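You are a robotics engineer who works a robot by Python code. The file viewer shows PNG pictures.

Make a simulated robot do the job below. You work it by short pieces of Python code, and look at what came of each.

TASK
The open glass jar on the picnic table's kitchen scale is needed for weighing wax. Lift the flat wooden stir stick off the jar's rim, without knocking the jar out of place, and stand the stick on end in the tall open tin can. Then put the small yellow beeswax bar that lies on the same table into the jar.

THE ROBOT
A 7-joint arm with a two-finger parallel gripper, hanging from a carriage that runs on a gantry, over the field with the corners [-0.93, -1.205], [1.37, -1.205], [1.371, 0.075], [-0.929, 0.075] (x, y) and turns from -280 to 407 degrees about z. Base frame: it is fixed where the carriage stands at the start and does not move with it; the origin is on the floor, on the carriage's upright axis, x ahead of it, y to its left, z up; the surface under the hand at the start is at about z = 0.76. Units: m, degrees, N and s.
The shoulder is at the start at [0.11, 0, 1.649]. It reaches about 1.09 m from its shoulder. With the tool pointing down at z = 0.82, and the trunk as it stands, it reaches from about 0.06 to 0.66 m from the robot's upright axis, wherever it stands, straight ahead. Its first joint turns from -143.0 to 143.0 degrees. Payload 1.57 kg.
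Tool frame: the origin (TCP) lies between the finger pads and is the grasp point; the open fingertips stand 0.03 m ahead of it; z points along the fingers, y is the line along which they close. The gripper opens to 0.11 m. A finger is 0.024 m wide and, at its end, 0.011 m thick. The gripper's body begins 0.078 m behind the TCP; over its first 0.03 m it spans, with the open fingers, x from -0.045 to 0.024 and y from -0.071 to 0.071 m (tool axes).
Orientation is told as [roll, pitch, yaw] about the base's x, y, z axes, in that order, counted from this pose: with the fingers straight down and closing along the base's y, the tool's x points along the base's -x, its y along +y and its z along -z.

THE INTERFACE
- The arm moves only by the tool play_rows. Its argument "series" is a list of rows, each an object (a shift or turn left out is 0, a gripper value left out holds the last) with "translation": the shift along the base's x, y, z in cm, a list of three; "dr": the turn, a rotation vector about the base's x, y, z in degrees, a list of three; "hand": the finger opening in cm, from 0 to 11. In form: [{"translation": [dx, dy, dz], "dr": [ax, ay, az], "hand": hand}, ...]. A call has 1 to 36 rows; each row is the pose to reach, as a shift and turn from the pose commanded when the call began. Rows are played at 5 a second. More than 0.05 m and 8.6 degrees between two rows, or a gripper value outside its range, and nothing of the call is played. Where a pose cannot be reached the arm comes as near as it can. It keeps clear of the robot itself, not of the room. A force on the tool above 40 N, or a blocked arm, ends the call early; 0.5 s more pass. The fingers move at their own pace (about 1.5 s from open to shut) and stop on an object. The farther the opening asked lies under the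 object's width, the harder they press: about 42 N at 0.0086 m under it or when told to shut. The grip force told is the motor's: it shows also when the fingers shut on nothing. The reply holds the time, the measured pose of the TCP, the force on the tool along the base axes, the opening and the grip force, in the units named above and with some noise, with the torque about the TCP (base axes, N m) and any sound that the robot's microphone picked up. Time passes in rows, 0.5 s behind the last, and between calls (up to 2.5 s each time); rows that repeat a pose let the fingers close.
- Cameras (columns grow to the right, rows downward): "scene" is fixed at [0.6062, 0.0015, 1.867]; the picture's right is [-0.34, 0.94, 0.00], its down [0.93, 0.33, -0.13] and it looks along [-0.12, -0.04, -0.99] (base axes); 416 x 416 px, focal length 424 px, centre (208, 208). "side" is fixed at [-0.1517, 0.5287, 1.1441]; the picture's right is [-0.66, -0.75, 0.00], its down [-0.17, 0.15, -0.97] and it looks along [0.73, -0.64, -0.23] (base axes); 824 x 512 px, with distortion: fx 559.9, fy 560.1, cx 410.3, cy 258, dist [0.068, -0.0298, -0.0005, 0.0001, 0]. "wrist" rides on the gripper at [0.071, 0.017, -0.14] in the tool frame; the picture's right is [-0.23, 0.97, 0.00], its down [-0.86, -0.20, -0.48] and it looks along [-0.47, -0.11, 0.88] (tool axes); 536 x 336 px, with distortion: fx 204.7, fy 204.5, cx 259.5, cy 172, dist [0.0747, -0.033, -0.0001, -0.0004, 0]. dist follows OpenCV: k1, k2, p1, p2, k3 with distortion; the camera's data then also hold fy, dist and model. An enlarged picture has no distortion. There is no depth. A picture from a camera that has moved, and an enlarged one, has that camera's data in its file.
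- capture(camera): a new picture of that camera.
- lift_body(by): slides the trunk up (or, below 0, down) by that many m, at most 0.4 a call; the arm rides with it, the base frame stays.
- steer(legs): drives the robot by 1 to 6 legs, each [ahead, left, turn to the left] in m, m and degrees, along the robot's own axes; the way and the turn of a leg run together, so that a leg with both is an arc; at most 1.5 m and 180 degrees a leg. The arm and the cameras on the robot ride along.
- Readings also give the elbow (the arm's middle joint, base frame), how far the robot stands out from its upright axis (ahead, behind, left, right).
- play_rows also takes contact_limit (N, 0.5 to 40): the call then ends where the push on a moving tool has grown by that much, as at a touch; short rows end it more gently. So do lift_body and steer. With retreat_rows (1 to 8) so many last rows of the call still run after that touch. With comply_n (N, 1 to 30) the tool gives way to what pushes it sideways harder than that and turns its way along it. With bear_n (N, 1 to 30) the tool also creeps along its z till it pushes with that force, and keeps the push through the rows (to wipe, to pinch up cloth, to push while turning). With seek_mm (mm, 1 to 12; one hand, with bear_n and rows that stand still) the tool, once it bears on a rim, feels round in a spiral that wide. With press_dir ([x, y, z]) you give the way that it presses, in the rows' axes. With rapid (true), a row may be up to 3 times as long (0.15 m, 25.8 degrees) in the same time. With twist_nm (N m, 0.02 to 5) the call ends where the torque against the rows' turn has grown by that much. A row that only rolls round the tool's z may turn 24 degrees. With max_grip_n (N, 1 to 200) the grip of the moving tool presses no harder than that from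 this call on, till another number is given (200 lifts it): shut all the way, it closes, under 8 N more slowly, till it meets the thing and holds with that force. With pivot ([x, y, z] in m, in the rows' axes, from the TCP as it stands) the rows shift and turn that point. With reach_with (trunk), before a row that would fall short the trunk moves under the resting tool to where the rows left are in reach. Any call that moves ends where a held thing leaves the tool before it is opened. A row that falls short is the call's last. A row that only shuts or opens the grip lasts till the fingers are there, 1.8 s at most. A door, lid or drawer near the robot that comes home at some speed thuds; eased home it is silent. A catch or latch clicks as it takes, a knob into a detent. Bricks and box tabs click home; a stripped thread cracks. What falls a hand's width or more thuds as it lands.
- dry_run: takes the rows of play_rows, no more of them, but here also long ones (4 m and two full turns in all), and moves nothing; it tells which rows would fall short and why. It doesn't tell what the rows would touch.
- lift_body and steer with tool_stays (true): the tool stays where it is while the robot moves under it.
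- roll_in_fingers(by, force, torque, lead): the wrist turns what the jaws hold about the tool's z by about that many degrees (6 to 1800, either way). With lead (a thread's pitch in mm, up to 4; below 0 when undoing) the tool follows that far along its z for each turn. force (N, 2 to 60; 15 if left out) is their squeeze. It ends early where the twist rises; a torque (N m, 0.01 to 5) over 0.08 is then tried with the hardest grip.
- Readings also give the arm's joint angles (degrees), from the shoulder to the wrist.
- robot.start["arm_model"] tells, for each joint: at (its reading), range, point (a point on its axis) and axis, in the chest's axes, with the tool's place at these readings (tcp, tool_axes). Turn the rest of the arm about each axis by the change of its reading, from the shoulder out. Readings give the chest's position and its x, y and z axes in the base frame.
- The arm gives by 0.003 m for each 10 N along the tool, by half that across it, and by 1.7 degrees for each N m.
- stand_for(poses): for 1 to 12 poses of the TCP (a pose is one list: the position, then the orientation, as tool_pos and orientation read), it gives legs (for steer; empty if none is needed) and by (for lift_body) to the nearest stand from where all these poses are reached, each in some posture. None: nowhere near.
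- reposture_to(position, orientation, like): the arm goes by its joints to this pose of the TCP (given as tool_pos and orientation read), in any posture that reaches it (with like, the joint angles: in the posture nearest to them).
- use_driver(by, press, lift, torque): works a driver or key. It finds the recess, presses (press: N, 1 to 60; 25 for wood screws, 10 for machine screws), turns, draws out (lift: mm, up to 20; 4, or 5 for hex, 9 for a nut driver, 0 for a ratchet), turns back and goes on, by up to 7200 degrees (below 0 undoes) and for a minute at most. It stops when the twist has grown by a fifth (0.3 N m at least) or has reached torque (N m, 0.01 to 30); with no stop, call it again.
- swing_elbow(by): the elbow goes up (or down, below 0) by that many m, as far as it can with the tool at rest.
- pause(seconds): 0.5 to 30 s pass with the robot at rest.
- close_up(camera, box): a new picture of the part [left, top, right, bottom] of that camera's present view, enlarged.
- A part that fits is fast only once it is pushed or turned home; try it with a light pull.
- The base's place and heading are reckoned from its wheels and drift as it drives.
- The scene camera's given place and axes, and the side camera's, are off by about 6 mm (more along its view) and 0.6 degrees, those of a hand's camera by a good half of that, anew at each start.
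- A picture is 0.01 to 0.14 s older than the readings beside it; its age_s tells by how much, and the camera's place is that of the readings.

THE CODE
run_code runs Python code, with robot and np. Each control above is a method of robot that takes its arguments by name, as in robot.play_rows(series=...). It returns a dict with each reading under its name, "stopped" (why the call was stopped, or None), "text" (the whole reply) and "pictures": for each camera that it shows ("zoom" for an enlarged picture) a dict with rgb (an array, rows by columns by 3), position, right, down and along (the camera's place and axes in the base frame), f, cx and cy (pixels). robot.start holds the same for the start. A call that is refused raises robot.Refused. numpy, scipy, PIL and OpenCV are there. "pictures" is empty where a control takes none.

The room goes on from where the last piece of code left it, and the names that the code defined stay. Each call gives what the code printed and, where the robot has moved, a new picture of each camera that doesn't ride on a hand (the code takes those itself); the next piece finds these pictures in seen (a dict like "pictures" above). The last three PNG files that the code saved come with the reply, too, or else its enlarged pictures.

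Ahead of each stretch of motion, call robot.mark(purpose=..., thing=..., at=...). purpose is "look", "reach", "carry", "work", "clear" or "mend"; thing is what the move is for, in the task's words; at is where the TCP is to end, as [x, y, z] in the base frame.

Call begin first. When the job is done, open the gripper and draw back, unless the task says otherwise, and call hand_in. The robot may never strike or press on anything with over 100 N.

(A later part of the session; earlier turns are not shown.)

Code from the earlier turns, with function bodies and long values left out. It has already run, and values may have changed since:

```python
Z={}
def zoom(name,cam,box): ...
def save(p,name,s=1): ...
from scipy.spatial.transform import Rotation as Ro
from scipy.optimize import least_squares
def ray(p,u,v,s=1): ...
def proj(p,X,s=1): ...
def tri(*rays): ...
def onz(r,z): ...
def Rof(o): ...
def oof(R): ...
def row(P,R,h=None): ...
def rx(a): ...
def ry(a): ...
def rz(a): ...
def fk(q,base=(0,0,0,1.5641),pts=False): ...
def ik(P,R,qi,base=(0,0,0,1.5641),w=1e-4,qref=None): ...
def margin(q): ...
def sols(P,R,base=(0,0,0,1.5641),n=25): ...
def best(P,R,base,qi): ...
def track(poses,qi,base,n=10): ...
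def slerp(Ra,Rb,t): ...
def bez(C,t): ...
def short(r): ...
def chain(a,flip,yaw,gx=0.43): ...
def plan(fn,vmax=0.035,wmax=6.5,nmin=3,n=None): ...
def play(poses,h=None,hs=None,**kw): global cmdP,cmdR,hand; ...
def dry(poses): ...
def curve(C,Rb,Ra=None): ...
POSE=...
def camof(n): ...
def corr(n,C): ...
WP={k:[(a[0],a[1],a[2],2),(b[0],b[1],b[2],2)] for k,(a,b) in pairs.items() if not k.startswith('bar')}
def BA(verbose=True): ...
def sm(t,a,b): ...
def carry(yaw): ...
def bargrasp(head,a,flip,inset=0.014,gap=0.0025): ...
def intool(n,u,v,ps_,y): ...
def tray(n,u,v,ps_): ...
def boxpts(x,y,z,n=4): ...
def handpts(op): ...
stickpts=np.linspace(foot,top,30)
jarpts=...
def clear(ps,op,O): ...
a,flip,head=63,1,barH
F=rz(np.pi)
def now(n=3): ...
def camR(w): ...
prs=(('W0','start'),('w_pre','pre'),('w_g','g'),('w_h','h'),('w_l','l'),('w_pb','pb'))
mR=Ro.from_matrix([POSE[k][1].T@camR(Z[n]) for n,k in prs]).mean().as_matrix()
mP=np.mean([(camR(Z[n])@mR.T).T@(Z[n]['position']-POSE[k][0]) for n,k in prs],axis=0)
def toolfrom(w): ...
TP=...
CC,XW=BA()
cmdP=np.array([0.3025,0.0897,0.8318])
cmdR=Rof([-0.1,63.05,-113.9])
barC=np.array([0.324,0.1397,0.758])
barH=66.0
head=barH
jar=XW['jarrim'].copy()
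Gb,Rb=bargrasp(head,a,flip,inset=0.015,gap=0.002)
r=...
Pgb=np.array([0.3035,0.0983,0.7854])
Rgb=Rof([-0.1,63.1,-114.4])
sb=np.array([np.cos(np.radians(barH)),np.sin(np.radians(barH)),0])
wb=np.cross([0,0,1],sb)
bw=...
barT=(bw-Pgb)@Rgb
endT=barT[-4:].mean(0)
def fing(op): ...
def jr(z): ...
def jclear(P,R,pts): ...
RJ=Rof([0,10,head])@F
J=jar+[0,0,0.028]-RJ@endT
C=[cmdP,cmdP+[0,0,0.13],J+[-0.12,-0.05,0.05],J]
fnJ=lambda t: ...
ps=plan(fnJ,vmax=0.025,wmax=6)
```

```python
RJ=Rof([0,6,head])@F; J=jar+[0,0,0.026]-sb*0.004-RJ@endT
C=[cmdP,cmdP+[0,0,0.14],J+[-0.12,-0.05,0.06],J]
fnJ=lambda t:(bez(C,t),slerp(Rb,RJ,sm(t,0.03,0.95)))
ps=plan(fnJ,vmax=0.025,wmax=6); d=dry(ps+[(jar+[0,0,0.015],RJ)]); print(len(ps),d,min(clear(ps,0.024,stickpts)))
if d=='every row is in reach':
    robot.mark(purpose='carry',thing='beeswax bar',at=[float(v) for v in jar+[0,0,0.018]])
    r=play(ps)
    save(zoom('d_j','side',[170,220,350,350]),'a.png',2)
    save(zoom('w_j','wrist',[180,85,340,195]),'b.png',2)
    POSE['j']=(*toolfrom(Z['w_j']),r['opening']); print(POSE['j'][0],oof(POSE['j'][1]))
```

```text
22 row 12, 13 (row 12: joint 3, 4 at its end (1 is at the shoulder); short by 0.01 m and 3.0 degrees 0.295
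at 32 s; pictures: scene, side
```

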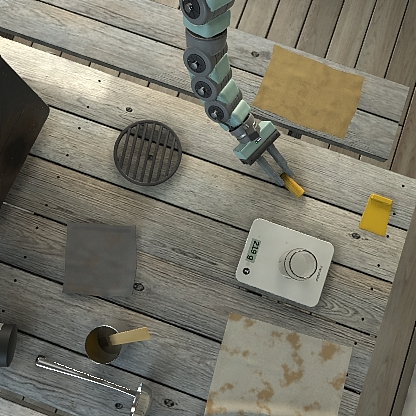

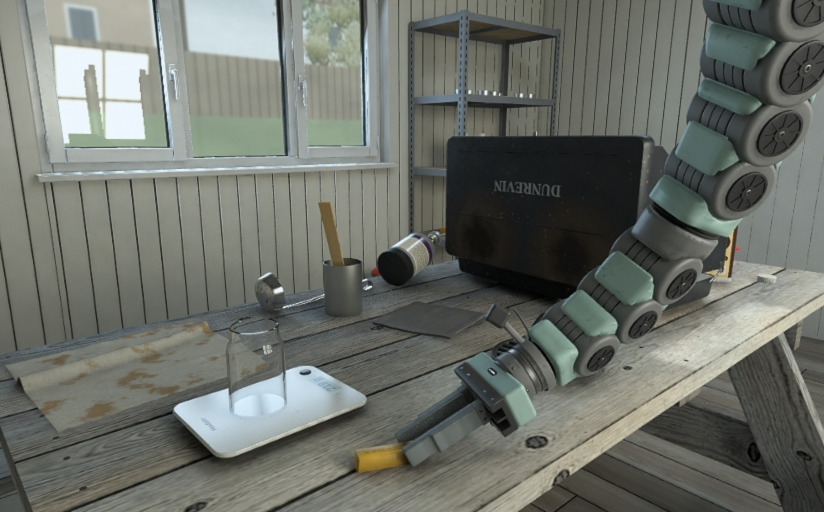

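```python
for c1 in ([0,0,0.10],[0.0,0,0.07],[0.02,0,0.08]):
  for c2 in ([-0.12,-0.05,0.05],[-0.08,-0.06,0.05],[-0.06,-0.08,0.04],[-0.04,-0.08,0.04]):
    C=[cmdP,cmdP+c1,J+c2,J]
    ps=plan(lambda t:(bez(C,t),slerp(Rb,RJ,sm(t,0.03,0.95))),vmax=0.025,wmax=6)
    print(c1,c2,len(ps),dry(ps+[(jar+[0,0,0.015],RJ)]),'jar',min(round(float(np.linalg.norm((P+barT@R.T)[:,None]-jarpts[None],axis=2).min()),3) for P,R in ps),'wristdist',round(min(np.linalg.norm(P-R[:,2]*0.28-[0.11,0,1.5]) for P,R in ps),3),[round(float((P+barT@R.T)[:,2].min()),3) for P,R in ps[:7]])
C=[cmdP,cmdP+[0,0,0.14],J+[-0.12,-0.05,0.06],J]
print(min(np.linalg.norm(P-R[:,2]*0.28-[0.11,0,1.5]) for P,R in plan(lambda t:(bez(C,t),slerp(Rb,RJ,sm(t,0.03,0.95))),vmax=0.025,wmax=6)))
```

```text
[0, 0, 0.1] [-0.12, -0.05, 0.05] 21 every row is in reach jar 0.028 wristdist 0.359 [0.758, 0.764, 0.776, 0.791, 0.808, 0.825, 0.84]
[0, 0, 0.1] [-0.08, -0.06, 0.05] 21 every row is in reach jar 0.029 wristdist 0.368 [0.758, 0.764, 0.775, 0.79, 0.807, 0.823, 0.837]
[0, 0, 0.1] [-0.06, -0.08, 0.04] 21 every row is in reach jar 0.027 wristdist 0.376 [0.758, 0.764, 0.775, 0.79, 0.806, 0.822, 0.835]
[0, 0, 0.1] [-0.04, -0.08, 0.04] 20 every row is in reach jar 0.028 wristdist 0.381 [0.758, 0.765, 0.777, 0.793, 0.809, 0.825, 0.838]
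[0.0, 0, 0.07] [-0.12, -0.05, 0.05] 21 every row is in reach jar 0.028 wristdist 0.366 [0.758, 0.764, 0.775, 0.788, 0.804, 0.818, 0.832]
[0.0, 0, 0.07] [-0.08, -0.06, 0.05] 20 every row is in reach jar 0.029 wristdist 0.375 [0.758, 0.765, 0.776, 0.79, 0.806, 0.82, 0.833]
[0.0, 0, 0.07] [-0.06, -0.08, 0.04] 20 every row is in reach jar 0.027 wristdist 0.383 [0.758, 0.765, 0.776, 0.79, 0.804, 0.818, 0.831]
[0.0, 0, 0.07] [-0.04, -0.08, 0.04] 20 every row is in reach jar 0.027 wristdist 0.388 [0.758, 0.765, 0.776, 0.789, 0.804, 0.817, 0.83]
[0.02, 0, 0.08] [-0.12, -0.05, 0.05] 21 every row is in reach jar 0.028 wristdist 0.368 [0.758, 0.764, 0.775, 0.789, 0.804, 0.819, 0.833]
[0.02, 0, 0.08] [-0.08, -0.06, 0.05] 20 every row is in reach jar 0.029 wristdist 0.377 [0.758, 0.765, 0.776, 0.79, 0.806, 0.821, 0.835]
[0.02, 0, 0.08] [-0.06, -0.08, 0.04] 20 every row is in reach jar 0.027 wristdist 0.385 [0.758, 0.765, 0.776, 0.79, 0.805, 0.82, 0.833]
[0.02, 0, 0.08] [-0.04, -0.08, 0.04] 20 every row is in reach jar 0.027 wristdist 0.391 [0.758, 0.765, 0.775, 0.789, 0.804, 0.818, 0.831]
0.34434370270715225
at 32 s; pictures: scene, side
```

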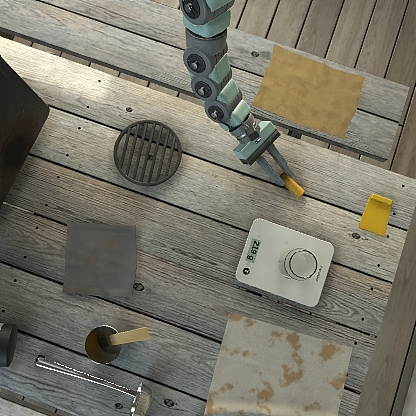

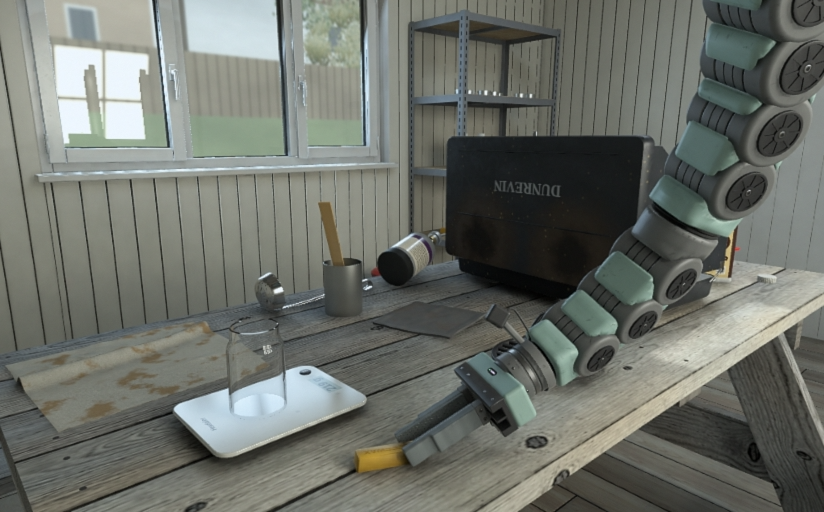

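```python
C=[cmdP,cmdP+[0,0,0.09],J+[-0.07,-0.07,0.05],J]
ps=plan(lambda t:(bez(C,t),slerp(Rb,RJ,sm(t,0.03,0.95))),vmax=0.025,wmax=5.5); d=dry(ps+[(jar+[0,0,0.015],RJ)]); print(len(ps),d)
if d=='every row is in reach':
    robot.mark(purpose='carry',thing='beeswax bar',at=[float(v) for v in jar+[0,0,0.018]])
    r=play(ps)
    save(zoom('d_j','side',[170,220,350,350]),'a.png',2)
    save(zoom('w_j','wrist',[180,85,340,195]),'b.png',2)
    POSE['j']=(*toolfrom(Z['w_j']),r['opening']); print(POSE['j'][0],oof(POSE['j'][1]))
```

```text
21 every row is in reach
clock: 38.4
tool_pos: [0.5138, 0.1908, 1.0043]
orientation: [0.1, -5.9, -113.9]
contact_force: [0.6, 0.7, 0.6]
ft_torque: [0.02, 0.0, 0.04]
opening: 0.0237
grip_force: 20.6
joint angles: [-51.3, 5.6, 30.8, 23.5, -118.6, 38.2, -11.5]
elbow: [0.3991, 0.0386, 1.2697]
joints allow a turn about the tool's z of: [180.0, -160.0]
trunk travel left (down, up): [-0.502, 0.093]
robot x, y, heading: [-0.0014, 0.0016, 0.1]
stands out: [0.588, 0.14, 0.287, 0.107]
chest position: [-0.0008, 0.0002, 1.5647]
chest axes: [[1.0, 0.0, 0.0], [0.0, 1.0, 0.0], [0.0, 0.0, 1.0]]
cmd [0.5153 0.1911 1.0038] [   0.   -6. -114.]
d_j 2207.2 998.8 149.3 (511, 824, 3)
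w_j 623.3 266.3 261.7 (332, 536, 3)
[0.5139 0.1898 1.0036] [   0.0026   -5.8082 -113.8902]
at 38 s; pictures: scene, side, a.png, b.png
```

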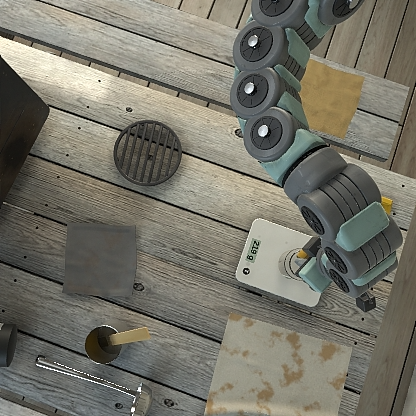

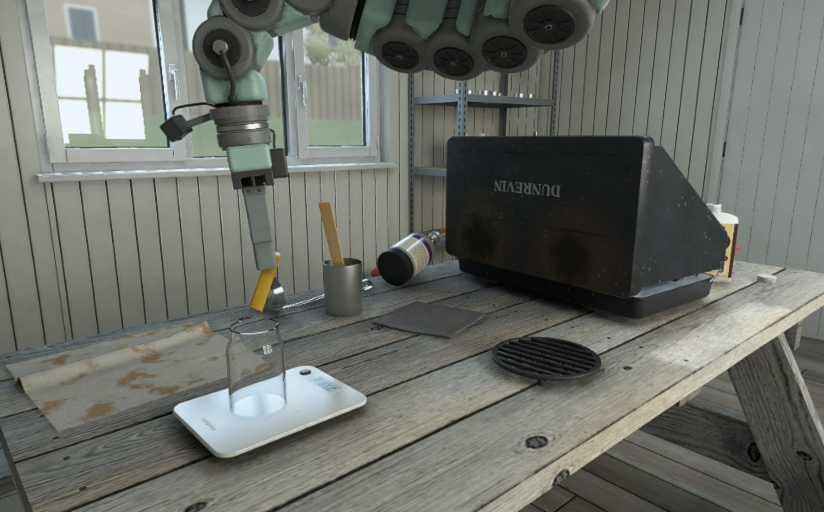

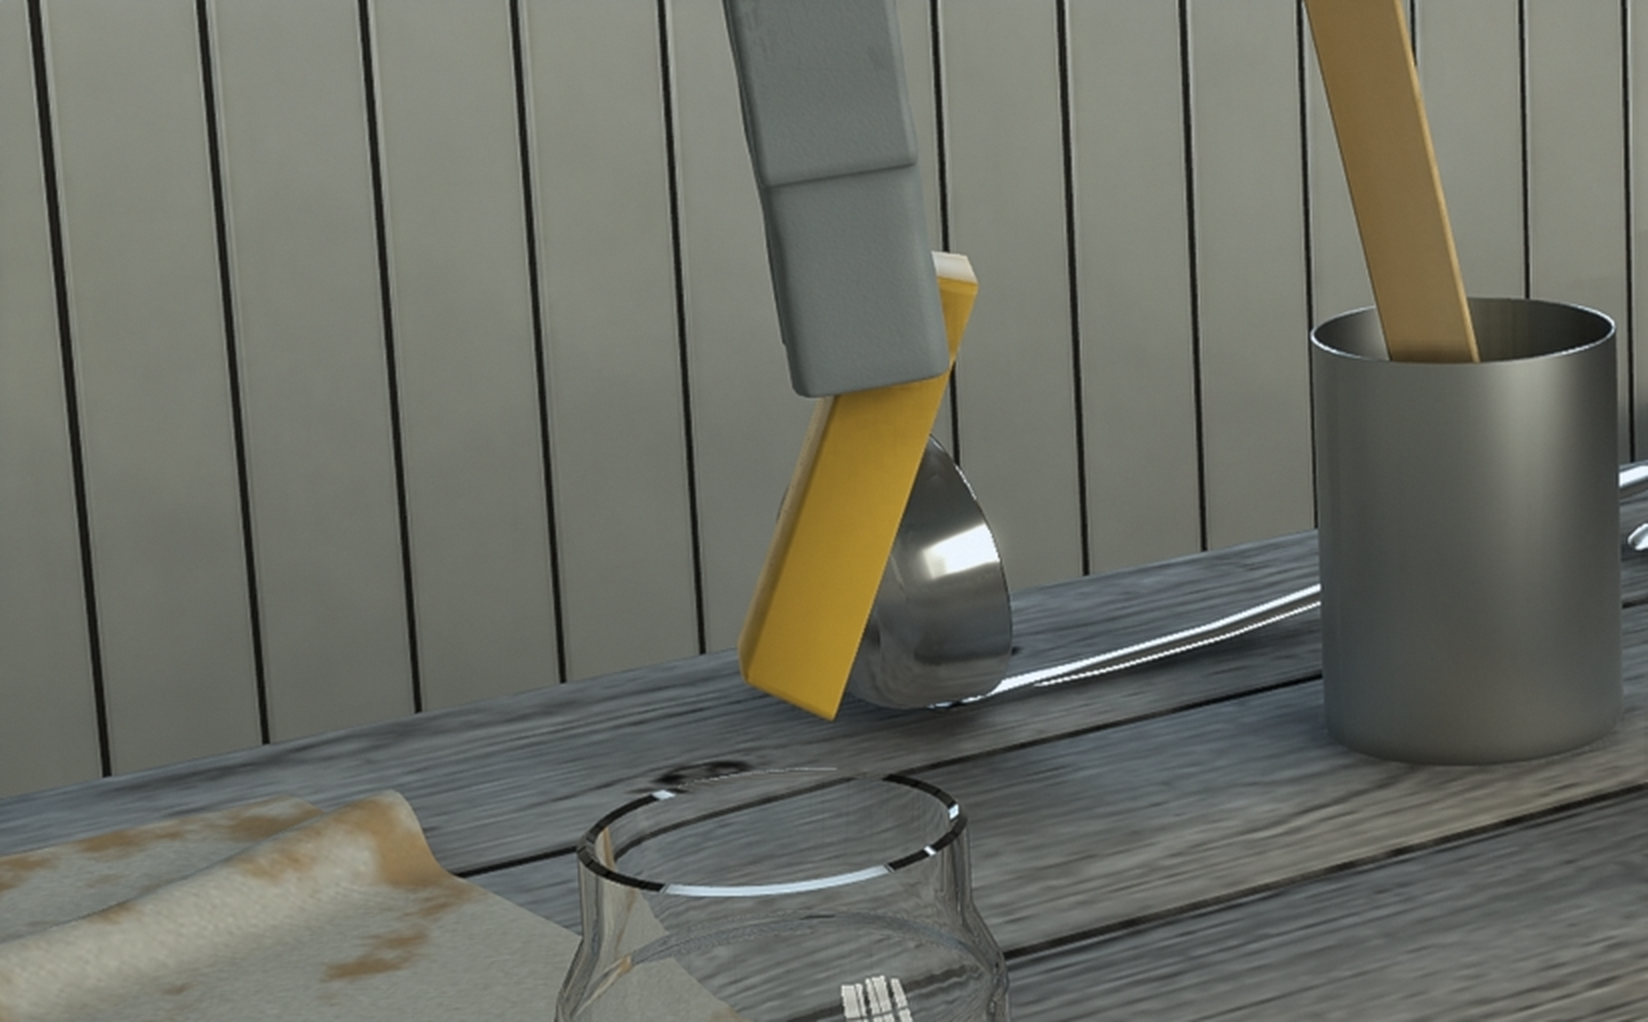

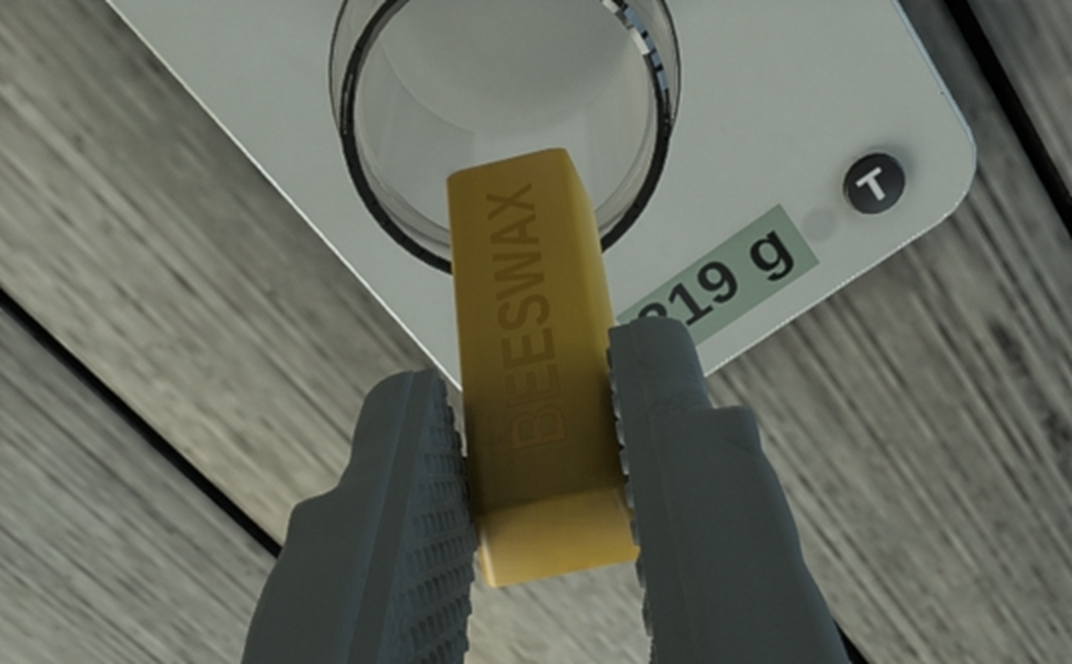

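```python
Pj=(POSE['j'][0]+np.array(r['tool_pos']))/2; Rj=slerp(POSE['j'][1],Rof(r['orientation']),0.5)
def circ(n,pts):
    Q=np.array([onz(ray(corr(n,CC),u,v,2),jar[2]) for u,v in pts])
    s=least_squares(lambda c:np.linalg.norm(Q[:,:2]-c[:2],axis=1)-c[2],[*jar[:2],0.03]); return s.x,np.abs(s.fun).max()
c,e=circ('w_j',[(347,110),(352,165),(385,222),(445,265),(612,238),(650,185),(665,120),(645,45),(392,8),(362,52)])
print(c,e,'rel tool',c[:2]-POSE['j'][0][:2],'model',jar[:2]-Pj[:2])
print(proj(corr('d_j',CC),Pj+barT[-4:]@Rj.T,2).round(0)); print(proj(corr('w_j',CC),POSE['j'][0]+barT[-4:]@POSE['j'][1].T,2).round(0))
print(proj(corr('d_j',CC),Pj+np.array([[.012,-.021,.03],[-.012,-.021,.03]])@Rj.T,2).round(0))
X,e=tri(ray(corr('d_j',CC),746,680,2),ray(corr('w_j',CC),447,178,2)); print(Rj.T@(X-Pj),e,barT[-4:])
K1=jar-sb*0.003+[0,0,0.005]-RJ[:,2]*0.03
print([round(jclear(cmdP+(K1-cmdP)*t,RJ,barT),4) for t in np.linspace(0,1,11)])
print(dry(plan(curve([cmdP,K1],RJ),vmax=0.012)+[(K1-[0,0,0.02],RJ)]))
```

```text
[0.5201 0.205  0.0306] 0.0003954423383715107 rel tool [0.0062 0.0153] model [0.0078 0.0156]
[[836. 685.]
 [746. 649.]
 [846. 727.]
 [751. 681.]]
[[589. 209.]
 [559. 149.]
 [458. 241.]
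 [448. 177.]]
[[804. 402.]
 [954. 377.]]
[ 0.0279 -0.01    0.0776] [0.0005, 0.0005] [[ 0.0141  0.0123  0.0883]
 [ 0.0278  0.0097  0.0782]
 [ 0.014  -0.0127  0.0882]
 [ 0.0277 -0.0101  0.0781]]
[9, 9, 9, np.float64(0.0151), np.float64(0.0148), np.float64(0.0134), np.float64(0.0127), np.float64(0.0113), np.float64(0.0109), np.float64(0.0105), np.float64(0.0085)]
every row is in reach
at 38 s; pictures: scene, side
```

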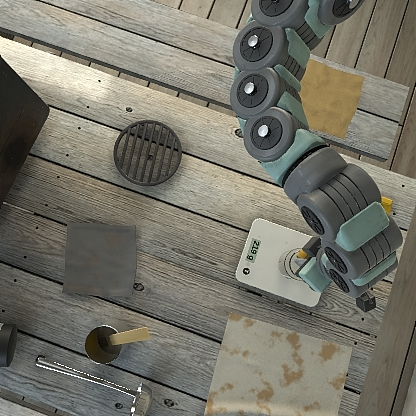

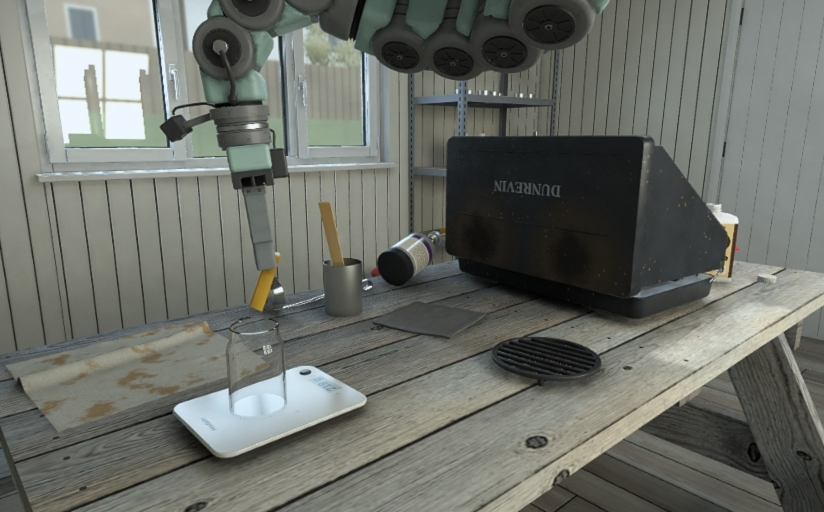

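```python
robot.mark(purpose='carry',thing='beeswax bar',at=[float(v) for v in K1-[0,0,0.018]])
r=play(plan(curve([cmdP,K1],RJ),vmax=0.012))
save(zoom('d_k','side',[195,285,325,375]),'a.png',2)
save(zoom('w_k','wrist',[190,125,340,220]),'b.png',2)
save(zoom('s_k','scene',[265,230,335,300]),'c.png',2)
POSE['k']=(*toolfrom(Z['w_k']),r['opening']); print(POSE['k'][0],oof(POSE['k'][1]))
```

```text
clock: 40.6
tool_pos: [0.5192, 0.2055, 0.9291]
orientation: [0.0, -5.9, -114.0]
contact_force: [0.3, 0.3, -0.6]
ft_torque: [0.03, 0.04, 0.0]
opening: 0.0237
grip_force: 20.5
joint angles: [-62.9, 5.1, 28.8, 18.2, -126.9, 33.8, -17.8]
elbow: [0.3865, 0.071, 1.2364]
joints allow a turn about the tool's z of: [200.0, -150.0]
trunk travel left (down, up): [-0.502, 0.093]
robot x, y, heading: [-0.0014, 0.0016, 0.1]
stands out: [0.596, 0.14, 0.302, 0.102]
chest position: [-0.0009, 0.0002, 1.5647]
chest axes: [[1.0, 0.0, -0.0001], [0.0, 1.0, -0.0001], [0.0001, 0.0001, 1.0]]
cmd [0.5217 0.206  0.9277] [   0.   -6. -114.]
d_k 3188.8 1261.3 -152.7 (511, 824, 3)
w_k 717.1 249.0 164.0 (332, 536, 3)
s_k 2519.2 -338.7 -130.7 (416, 416, 3)
[0.5206 0.2064 0.9288] [   0.0852   -5.7778 -113.9985]
at 41 s; pictures: scene, side, a.png, b.png, c.png
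```

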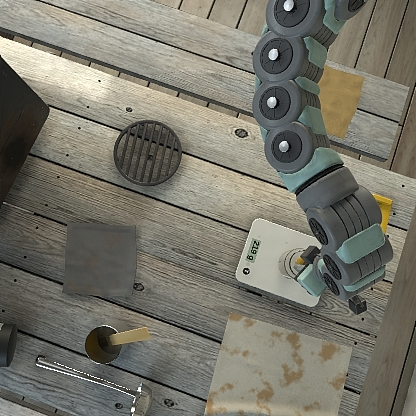

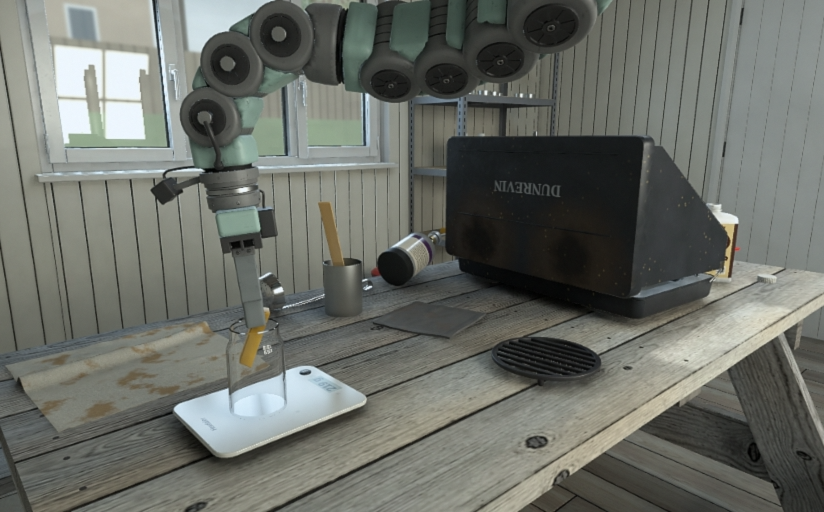

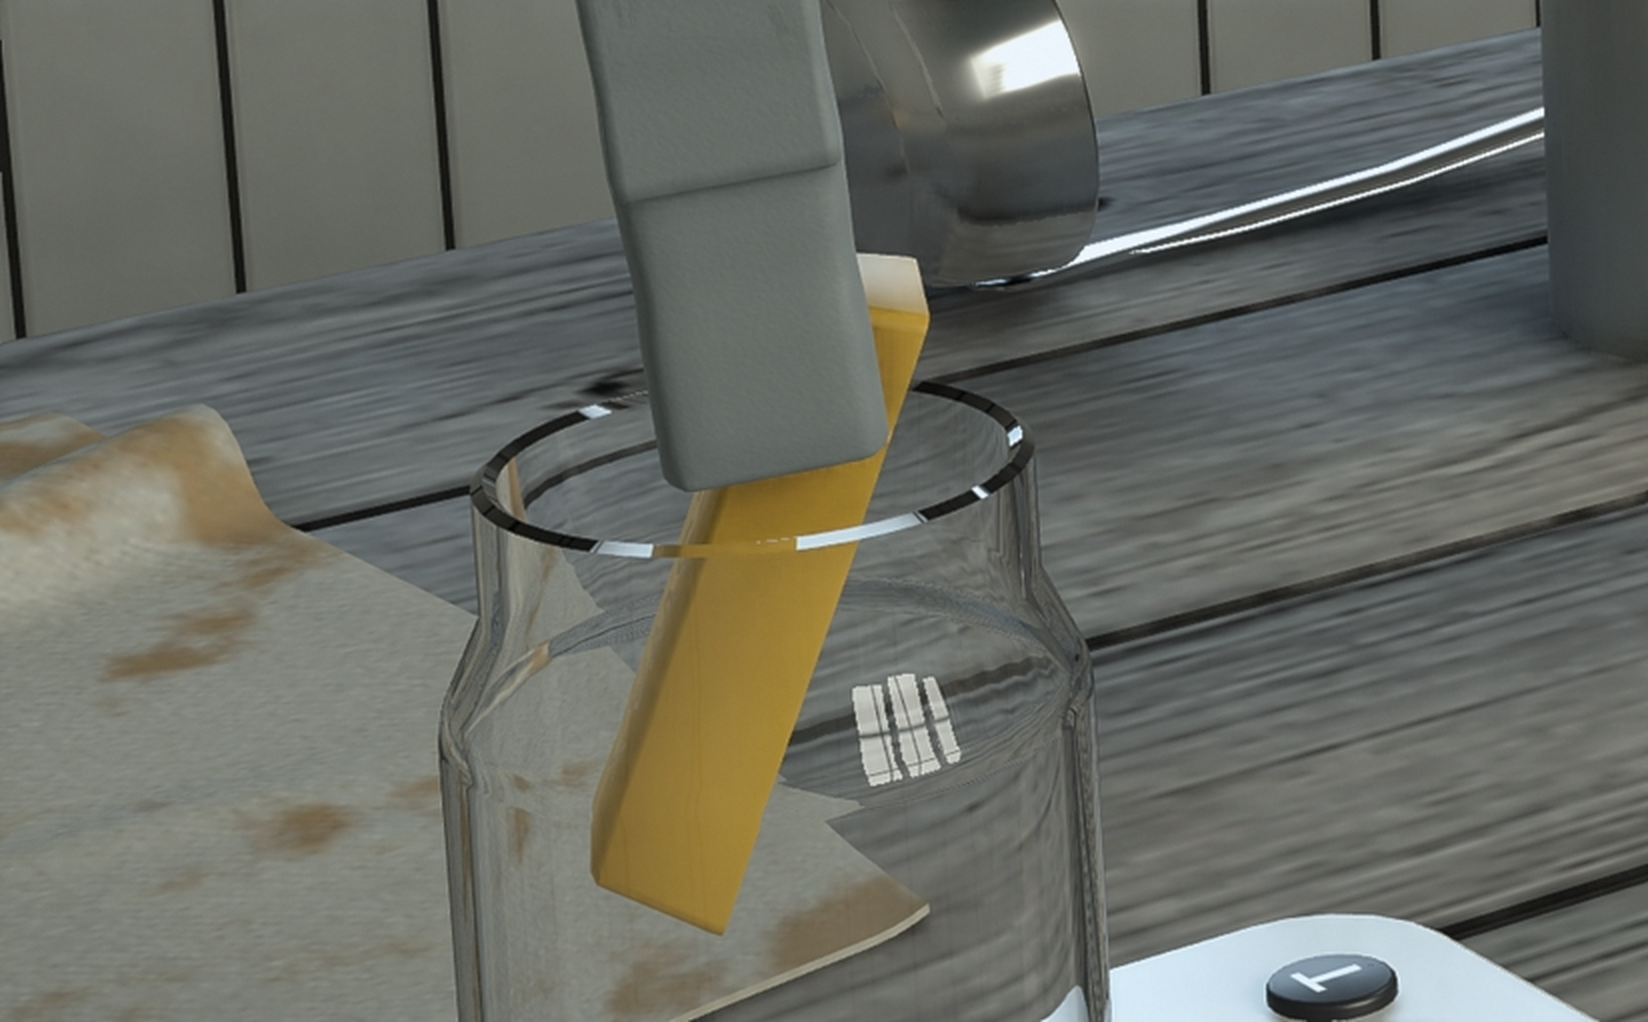

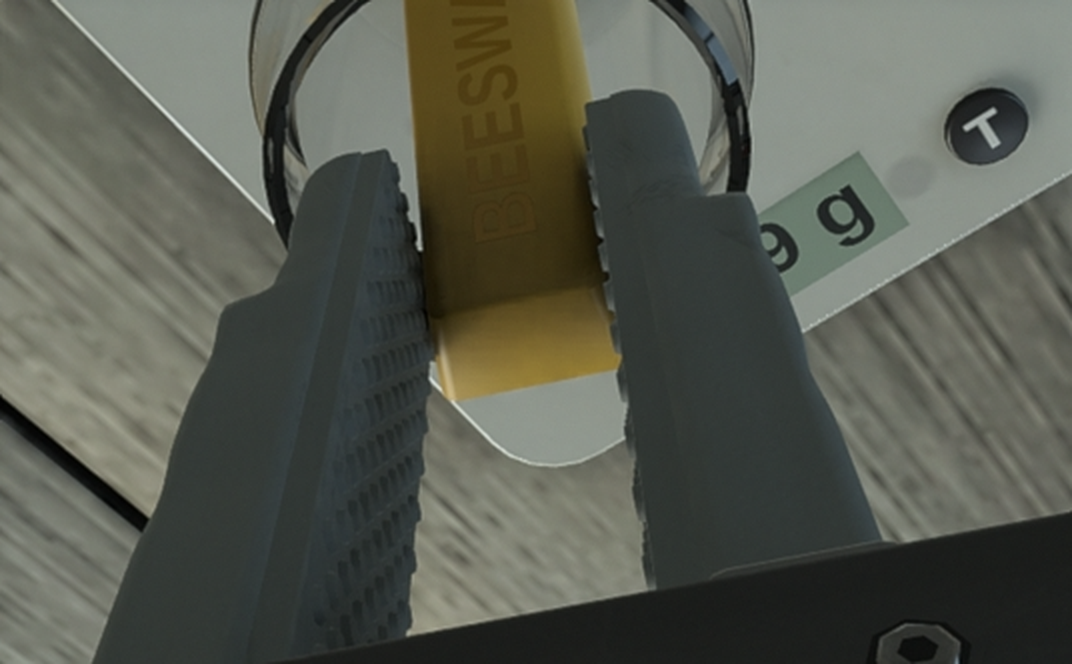

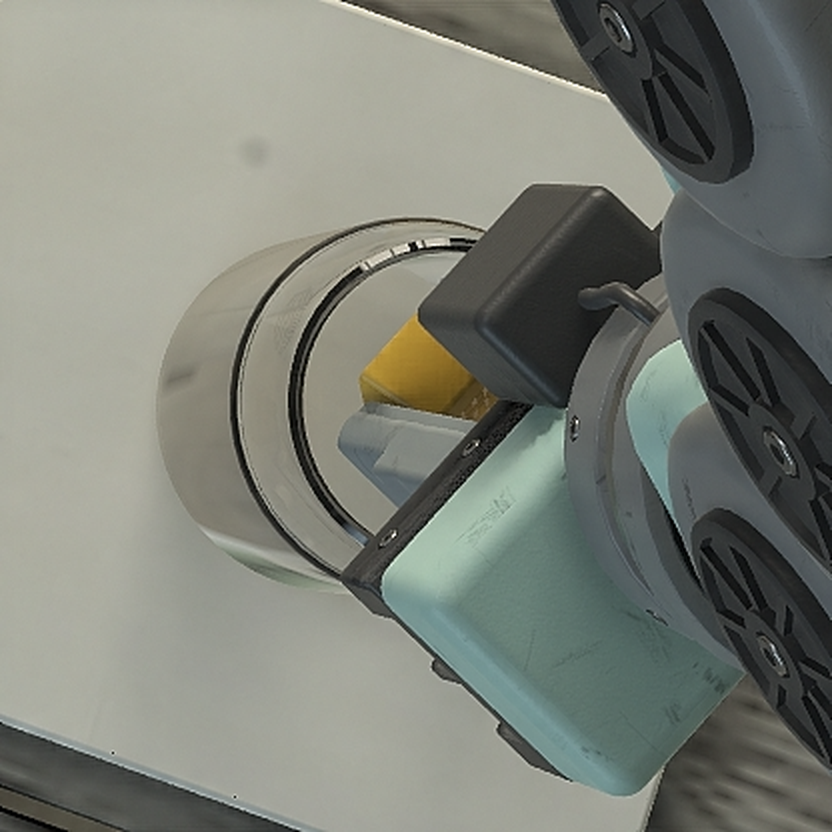

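```python
Pk,Rk,op=POSE['k']
c,e=circ('w_k',[(352,4),(308,50),(278,110),(273,170),(283,225),(672,4),(712,45),(735,100),(740,150),(738,185)])
tipc=Pk+Rk[:,2]*0.03; print(c,e,tipc); rel=np.r_[c[:2]-tipc[:2],0]; print('jar - tip: along',rel@sb,'across(wb)',rel@wb)
zc=(Pk+Rk@[0.0114,0,0.0298])[2]
A_=onz(ray(corr('w_k',CC),389,150,2),zc); B_=onz(ray(corr('w_k',CC),585,104,2),zc); m=(A_+B_)/2-Rk[:,0]*0.0114
rel2=np.r_[c[:2]-m[:2],0]; print(np.linalg.norm(A_-B_),'seen: along',rel2@sb,'across',rel2@wb)
print(proj(corr('d_k',CC),Pk+np.array([[.0114,-.021,.03],[-.0114,-.021,.03]])@Rk.T,2).round(0))
print(proj(corr('s_k',CC),Pk+np.array([[-.023,.0462,-.0877],[-.023,.0252,-.0877],[-.0114,.013,.03]])@Rk.T,2).round(0))
# finger outer outline in tool frame
for u,v,x in ((668,95,0.009),(690,140,0.009),(703,195,0.009),(752,196,0.009)): 
    o,d=tray('w_k',u,v,'k'); print(o+d*(x-o[0])/d[0])
```

```text
[0.5204 0.2047 0.0309] 0.0004139343699520043 [0.5195 0.2037 0.899 ]
jar - tip: along 0.0013088144866060024 across(wb) -0.0004052660206924079
0.02534900143418817 seen: along 0.00139126465508831 across -0.0005661798061805729
[[682. 495.]
 [886. 456.]]
[[386. 539.]
 [470. 446.]
 [366. 400.]]
[0.009  0.0229 0.033 ]
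[0.009  0.0238 0.0165]
[0.009  0.0234 0.0004]
[ 0.009   0.0282 -0.0025]
at 41 s; pictures: none, as the robot has not moved
```

```python
K2=cmdP-[0,0,0.026]-wb*0.0004+sb*0.0001
robot.mark(purpose='carry',thing='beeswax bar',at=[float(v) for v in K2])
r=play(plan(curve([cmdP,K2],RJ),vmax=0.0045),contact_limit=2.5)
save(zoom('d_m','side',[185,295,335,425]),'a.png',2)
save(zoom('w_m','wrist',[190,125,340,220]),'b.png',2)
save(zoom('s_m','scene',[265,230,335,300]),'c.png',2)
POSE['m']=(*toolfrom(Z['w_m']),r['opening']); print(POSE['m'][0],oof(POSE['m'][1]))
```

```text
clock: 42.6
tool_pos: [0.52, 0.2068, 0.9023]
orientation: [0.0, -5.9, -113.9]
contact_force: [-0.4, -0.3, -0.7]
ft_torque: [0.03, -0.03, 0.04]
opening: 0.0237
grip_force: 19.8
joint angles: [-65.8, 5.2, 27.8, 16.5, -129.2, 32.2, -20.1]
elbow: [0.3819, 0.0766, 1.2244]
joints allow a turn about the tool's z of: [200.0, -150.0]
trunk travel left (down, up): [-0.502, 0.093]
robot x, y, heading: [-0.0014, 0.0016, 0.1]
stands out: [0.596, 0.14, 0.302, 0.1]
chest position: [-0.0008, 0.0002, 1.5647]
chest axes: [[1.0, 0.0, -0.0001], [0.0, 1.0, 0.0], [0.0001, 0.0, 1.0]]
cmd [0.5221 0.206  0.9017] [   0.   -6. -114.]
d_m 2214.0 1000.8 -144.9 (511, 824, 3)
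w_m 717.1 249.0 164.0 (332, 536, 3)
s_m 2519.2 -338.7 -130.7 (416, 416, 3)
[0.5212 0.2067 0.9027] [   0.0707   -5.8937 -113.9538]
at 43 s; pictures: scene, side, a.png, b.png, c.png
```

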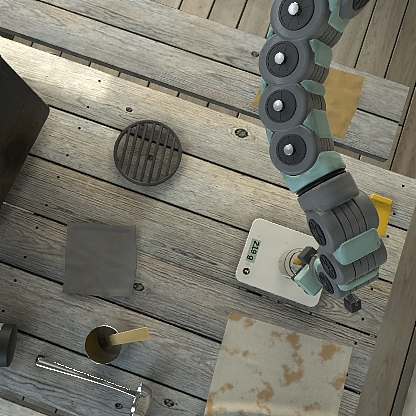

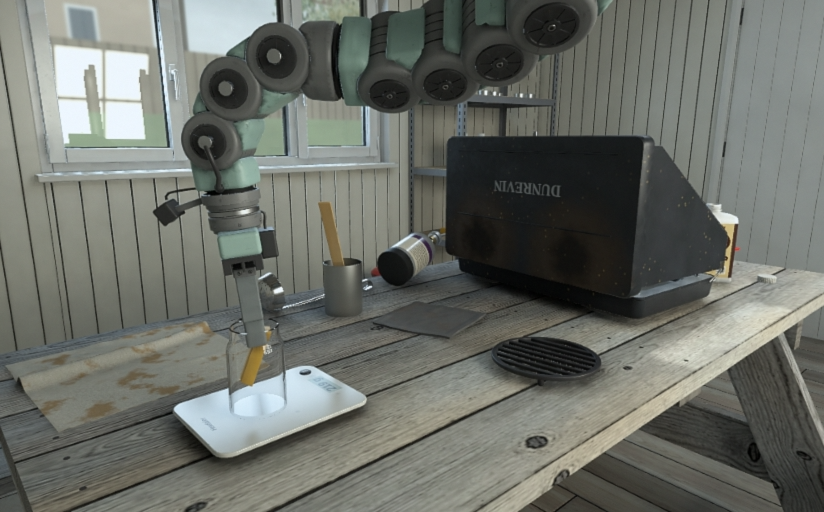

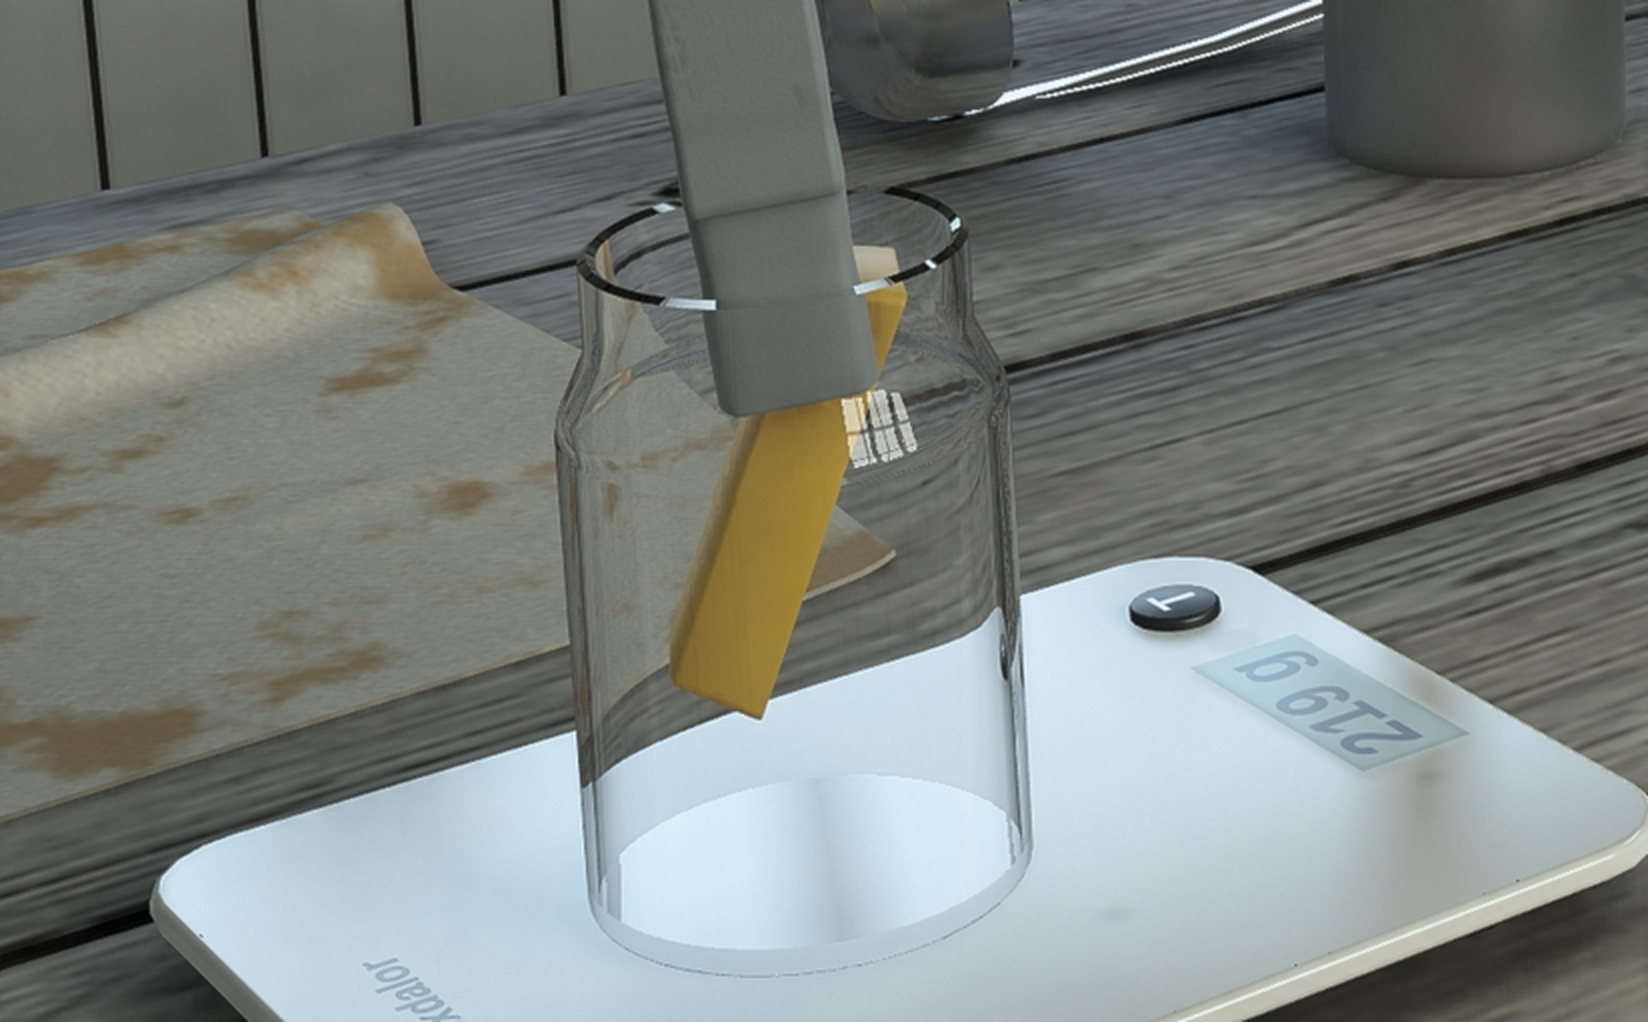

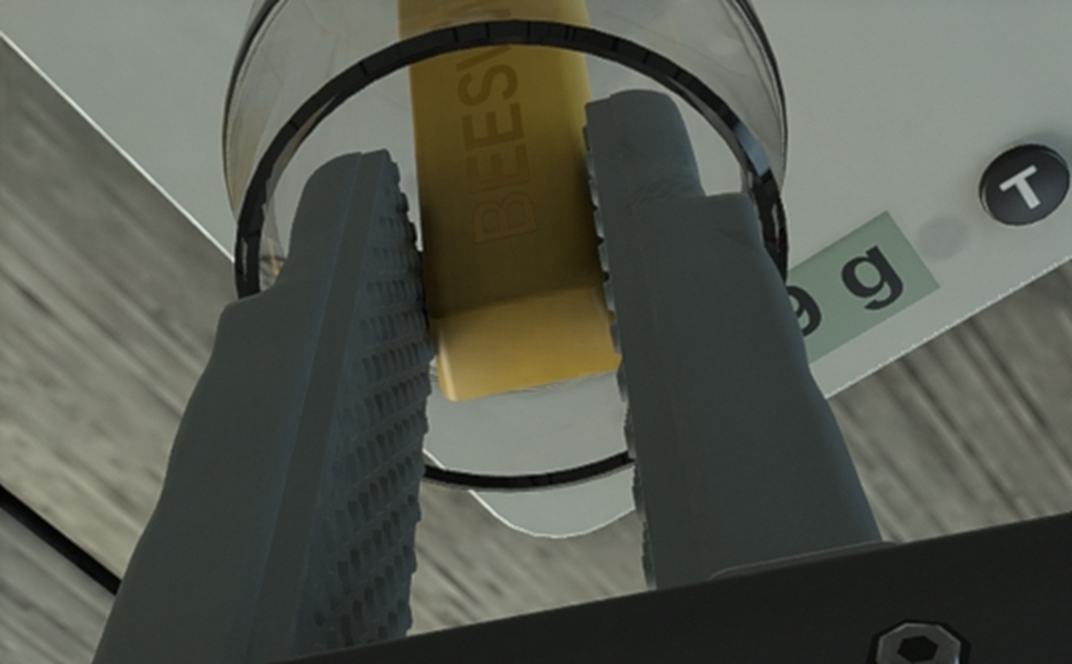

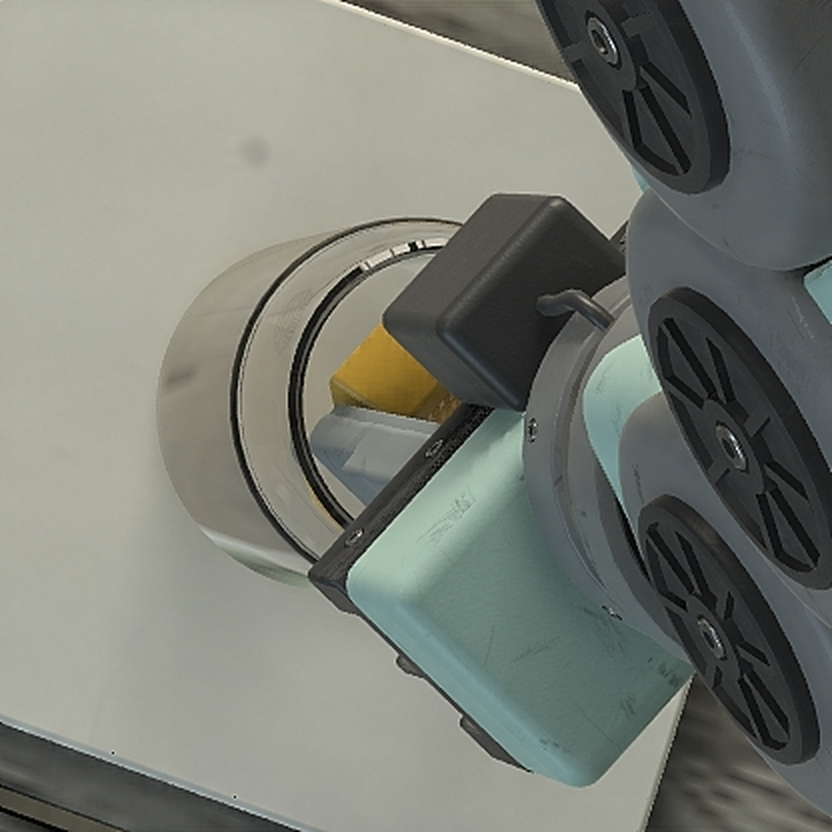

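```python
Pm,Rm,_=POSE['m']
c,e=circ('w_m',[(246,280),(252,205),(310,110),(400,55),(515,32),(620,48),(700,95),(760,180),(775,250),(620,462),(530,482),(440,475)])
m=Pm+Rm[:,2]*0.015; rel=np.r_[c[:2]-m[:2],0]; print(c,e,'along',rel@sb,'across',rel@wb)
if abs(rel@wb)<0.0015:
    robot.mark(purpose='clear',thing='beeswax bar',at=[float(v) for v in cmdP+[0,0,0.11]])
    r=play([(cmdP.copy(),cmdR)],h=2.72)
    save(zoom('d_n','side',[185,295,335,425]),'a.png',2)
    save(zoom('s_n','scene',[265,230,335,300]),'c.png',2)
```

```text
[0.5206 0.2051 0.0308] 0.00023397853293812693 along -0.00013324964686029962 across -0.00014369650107703234
clock: 43.3
tool_pos: [0.5201, 0.2069, 0.9024]
orientation: [0.0, -5.9, -113.9]
contact_force: [0.4, 0.1, -1.1]
mean force: [-0.26, 0.26, 0.31]
ft_torque: [0.04, 0.02, -0.01]
opening: 0.0267
grip_force: 0.0
joint angles: [-65.8, 5.2, 27.8, 16.5, -129.2, 32.3, -20.1]
elbow: [0.3819, 0.0766, 1.2244]
joints allow a turn about the tool's z of: [200.0, -150.0]
trunk travel left (down, up): [-0.502, 0.093]
robot x, y, heading: [-0.0014, 0.0016, 0.1]
stands out: [0.597, 0.14, 0.302, 0.1]
chest position: [-0.0008, 0.0002, 1.5647]
chest axes: [[1.0, 0.0, 0.0], [0.0, 1.0, 0.0], [0.0, 0.0, 1.0]]
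cmd [0.5221 0.206  0.9017] [   0.   -6. -114.]
d_n 2214.0 1000.8 -144.9 (511, 824, 3)
s_n 2519.2 -338.7 -130.7 (416, 416, 3)
at 43 s; pictures: scene, side, a.png, c.png
```

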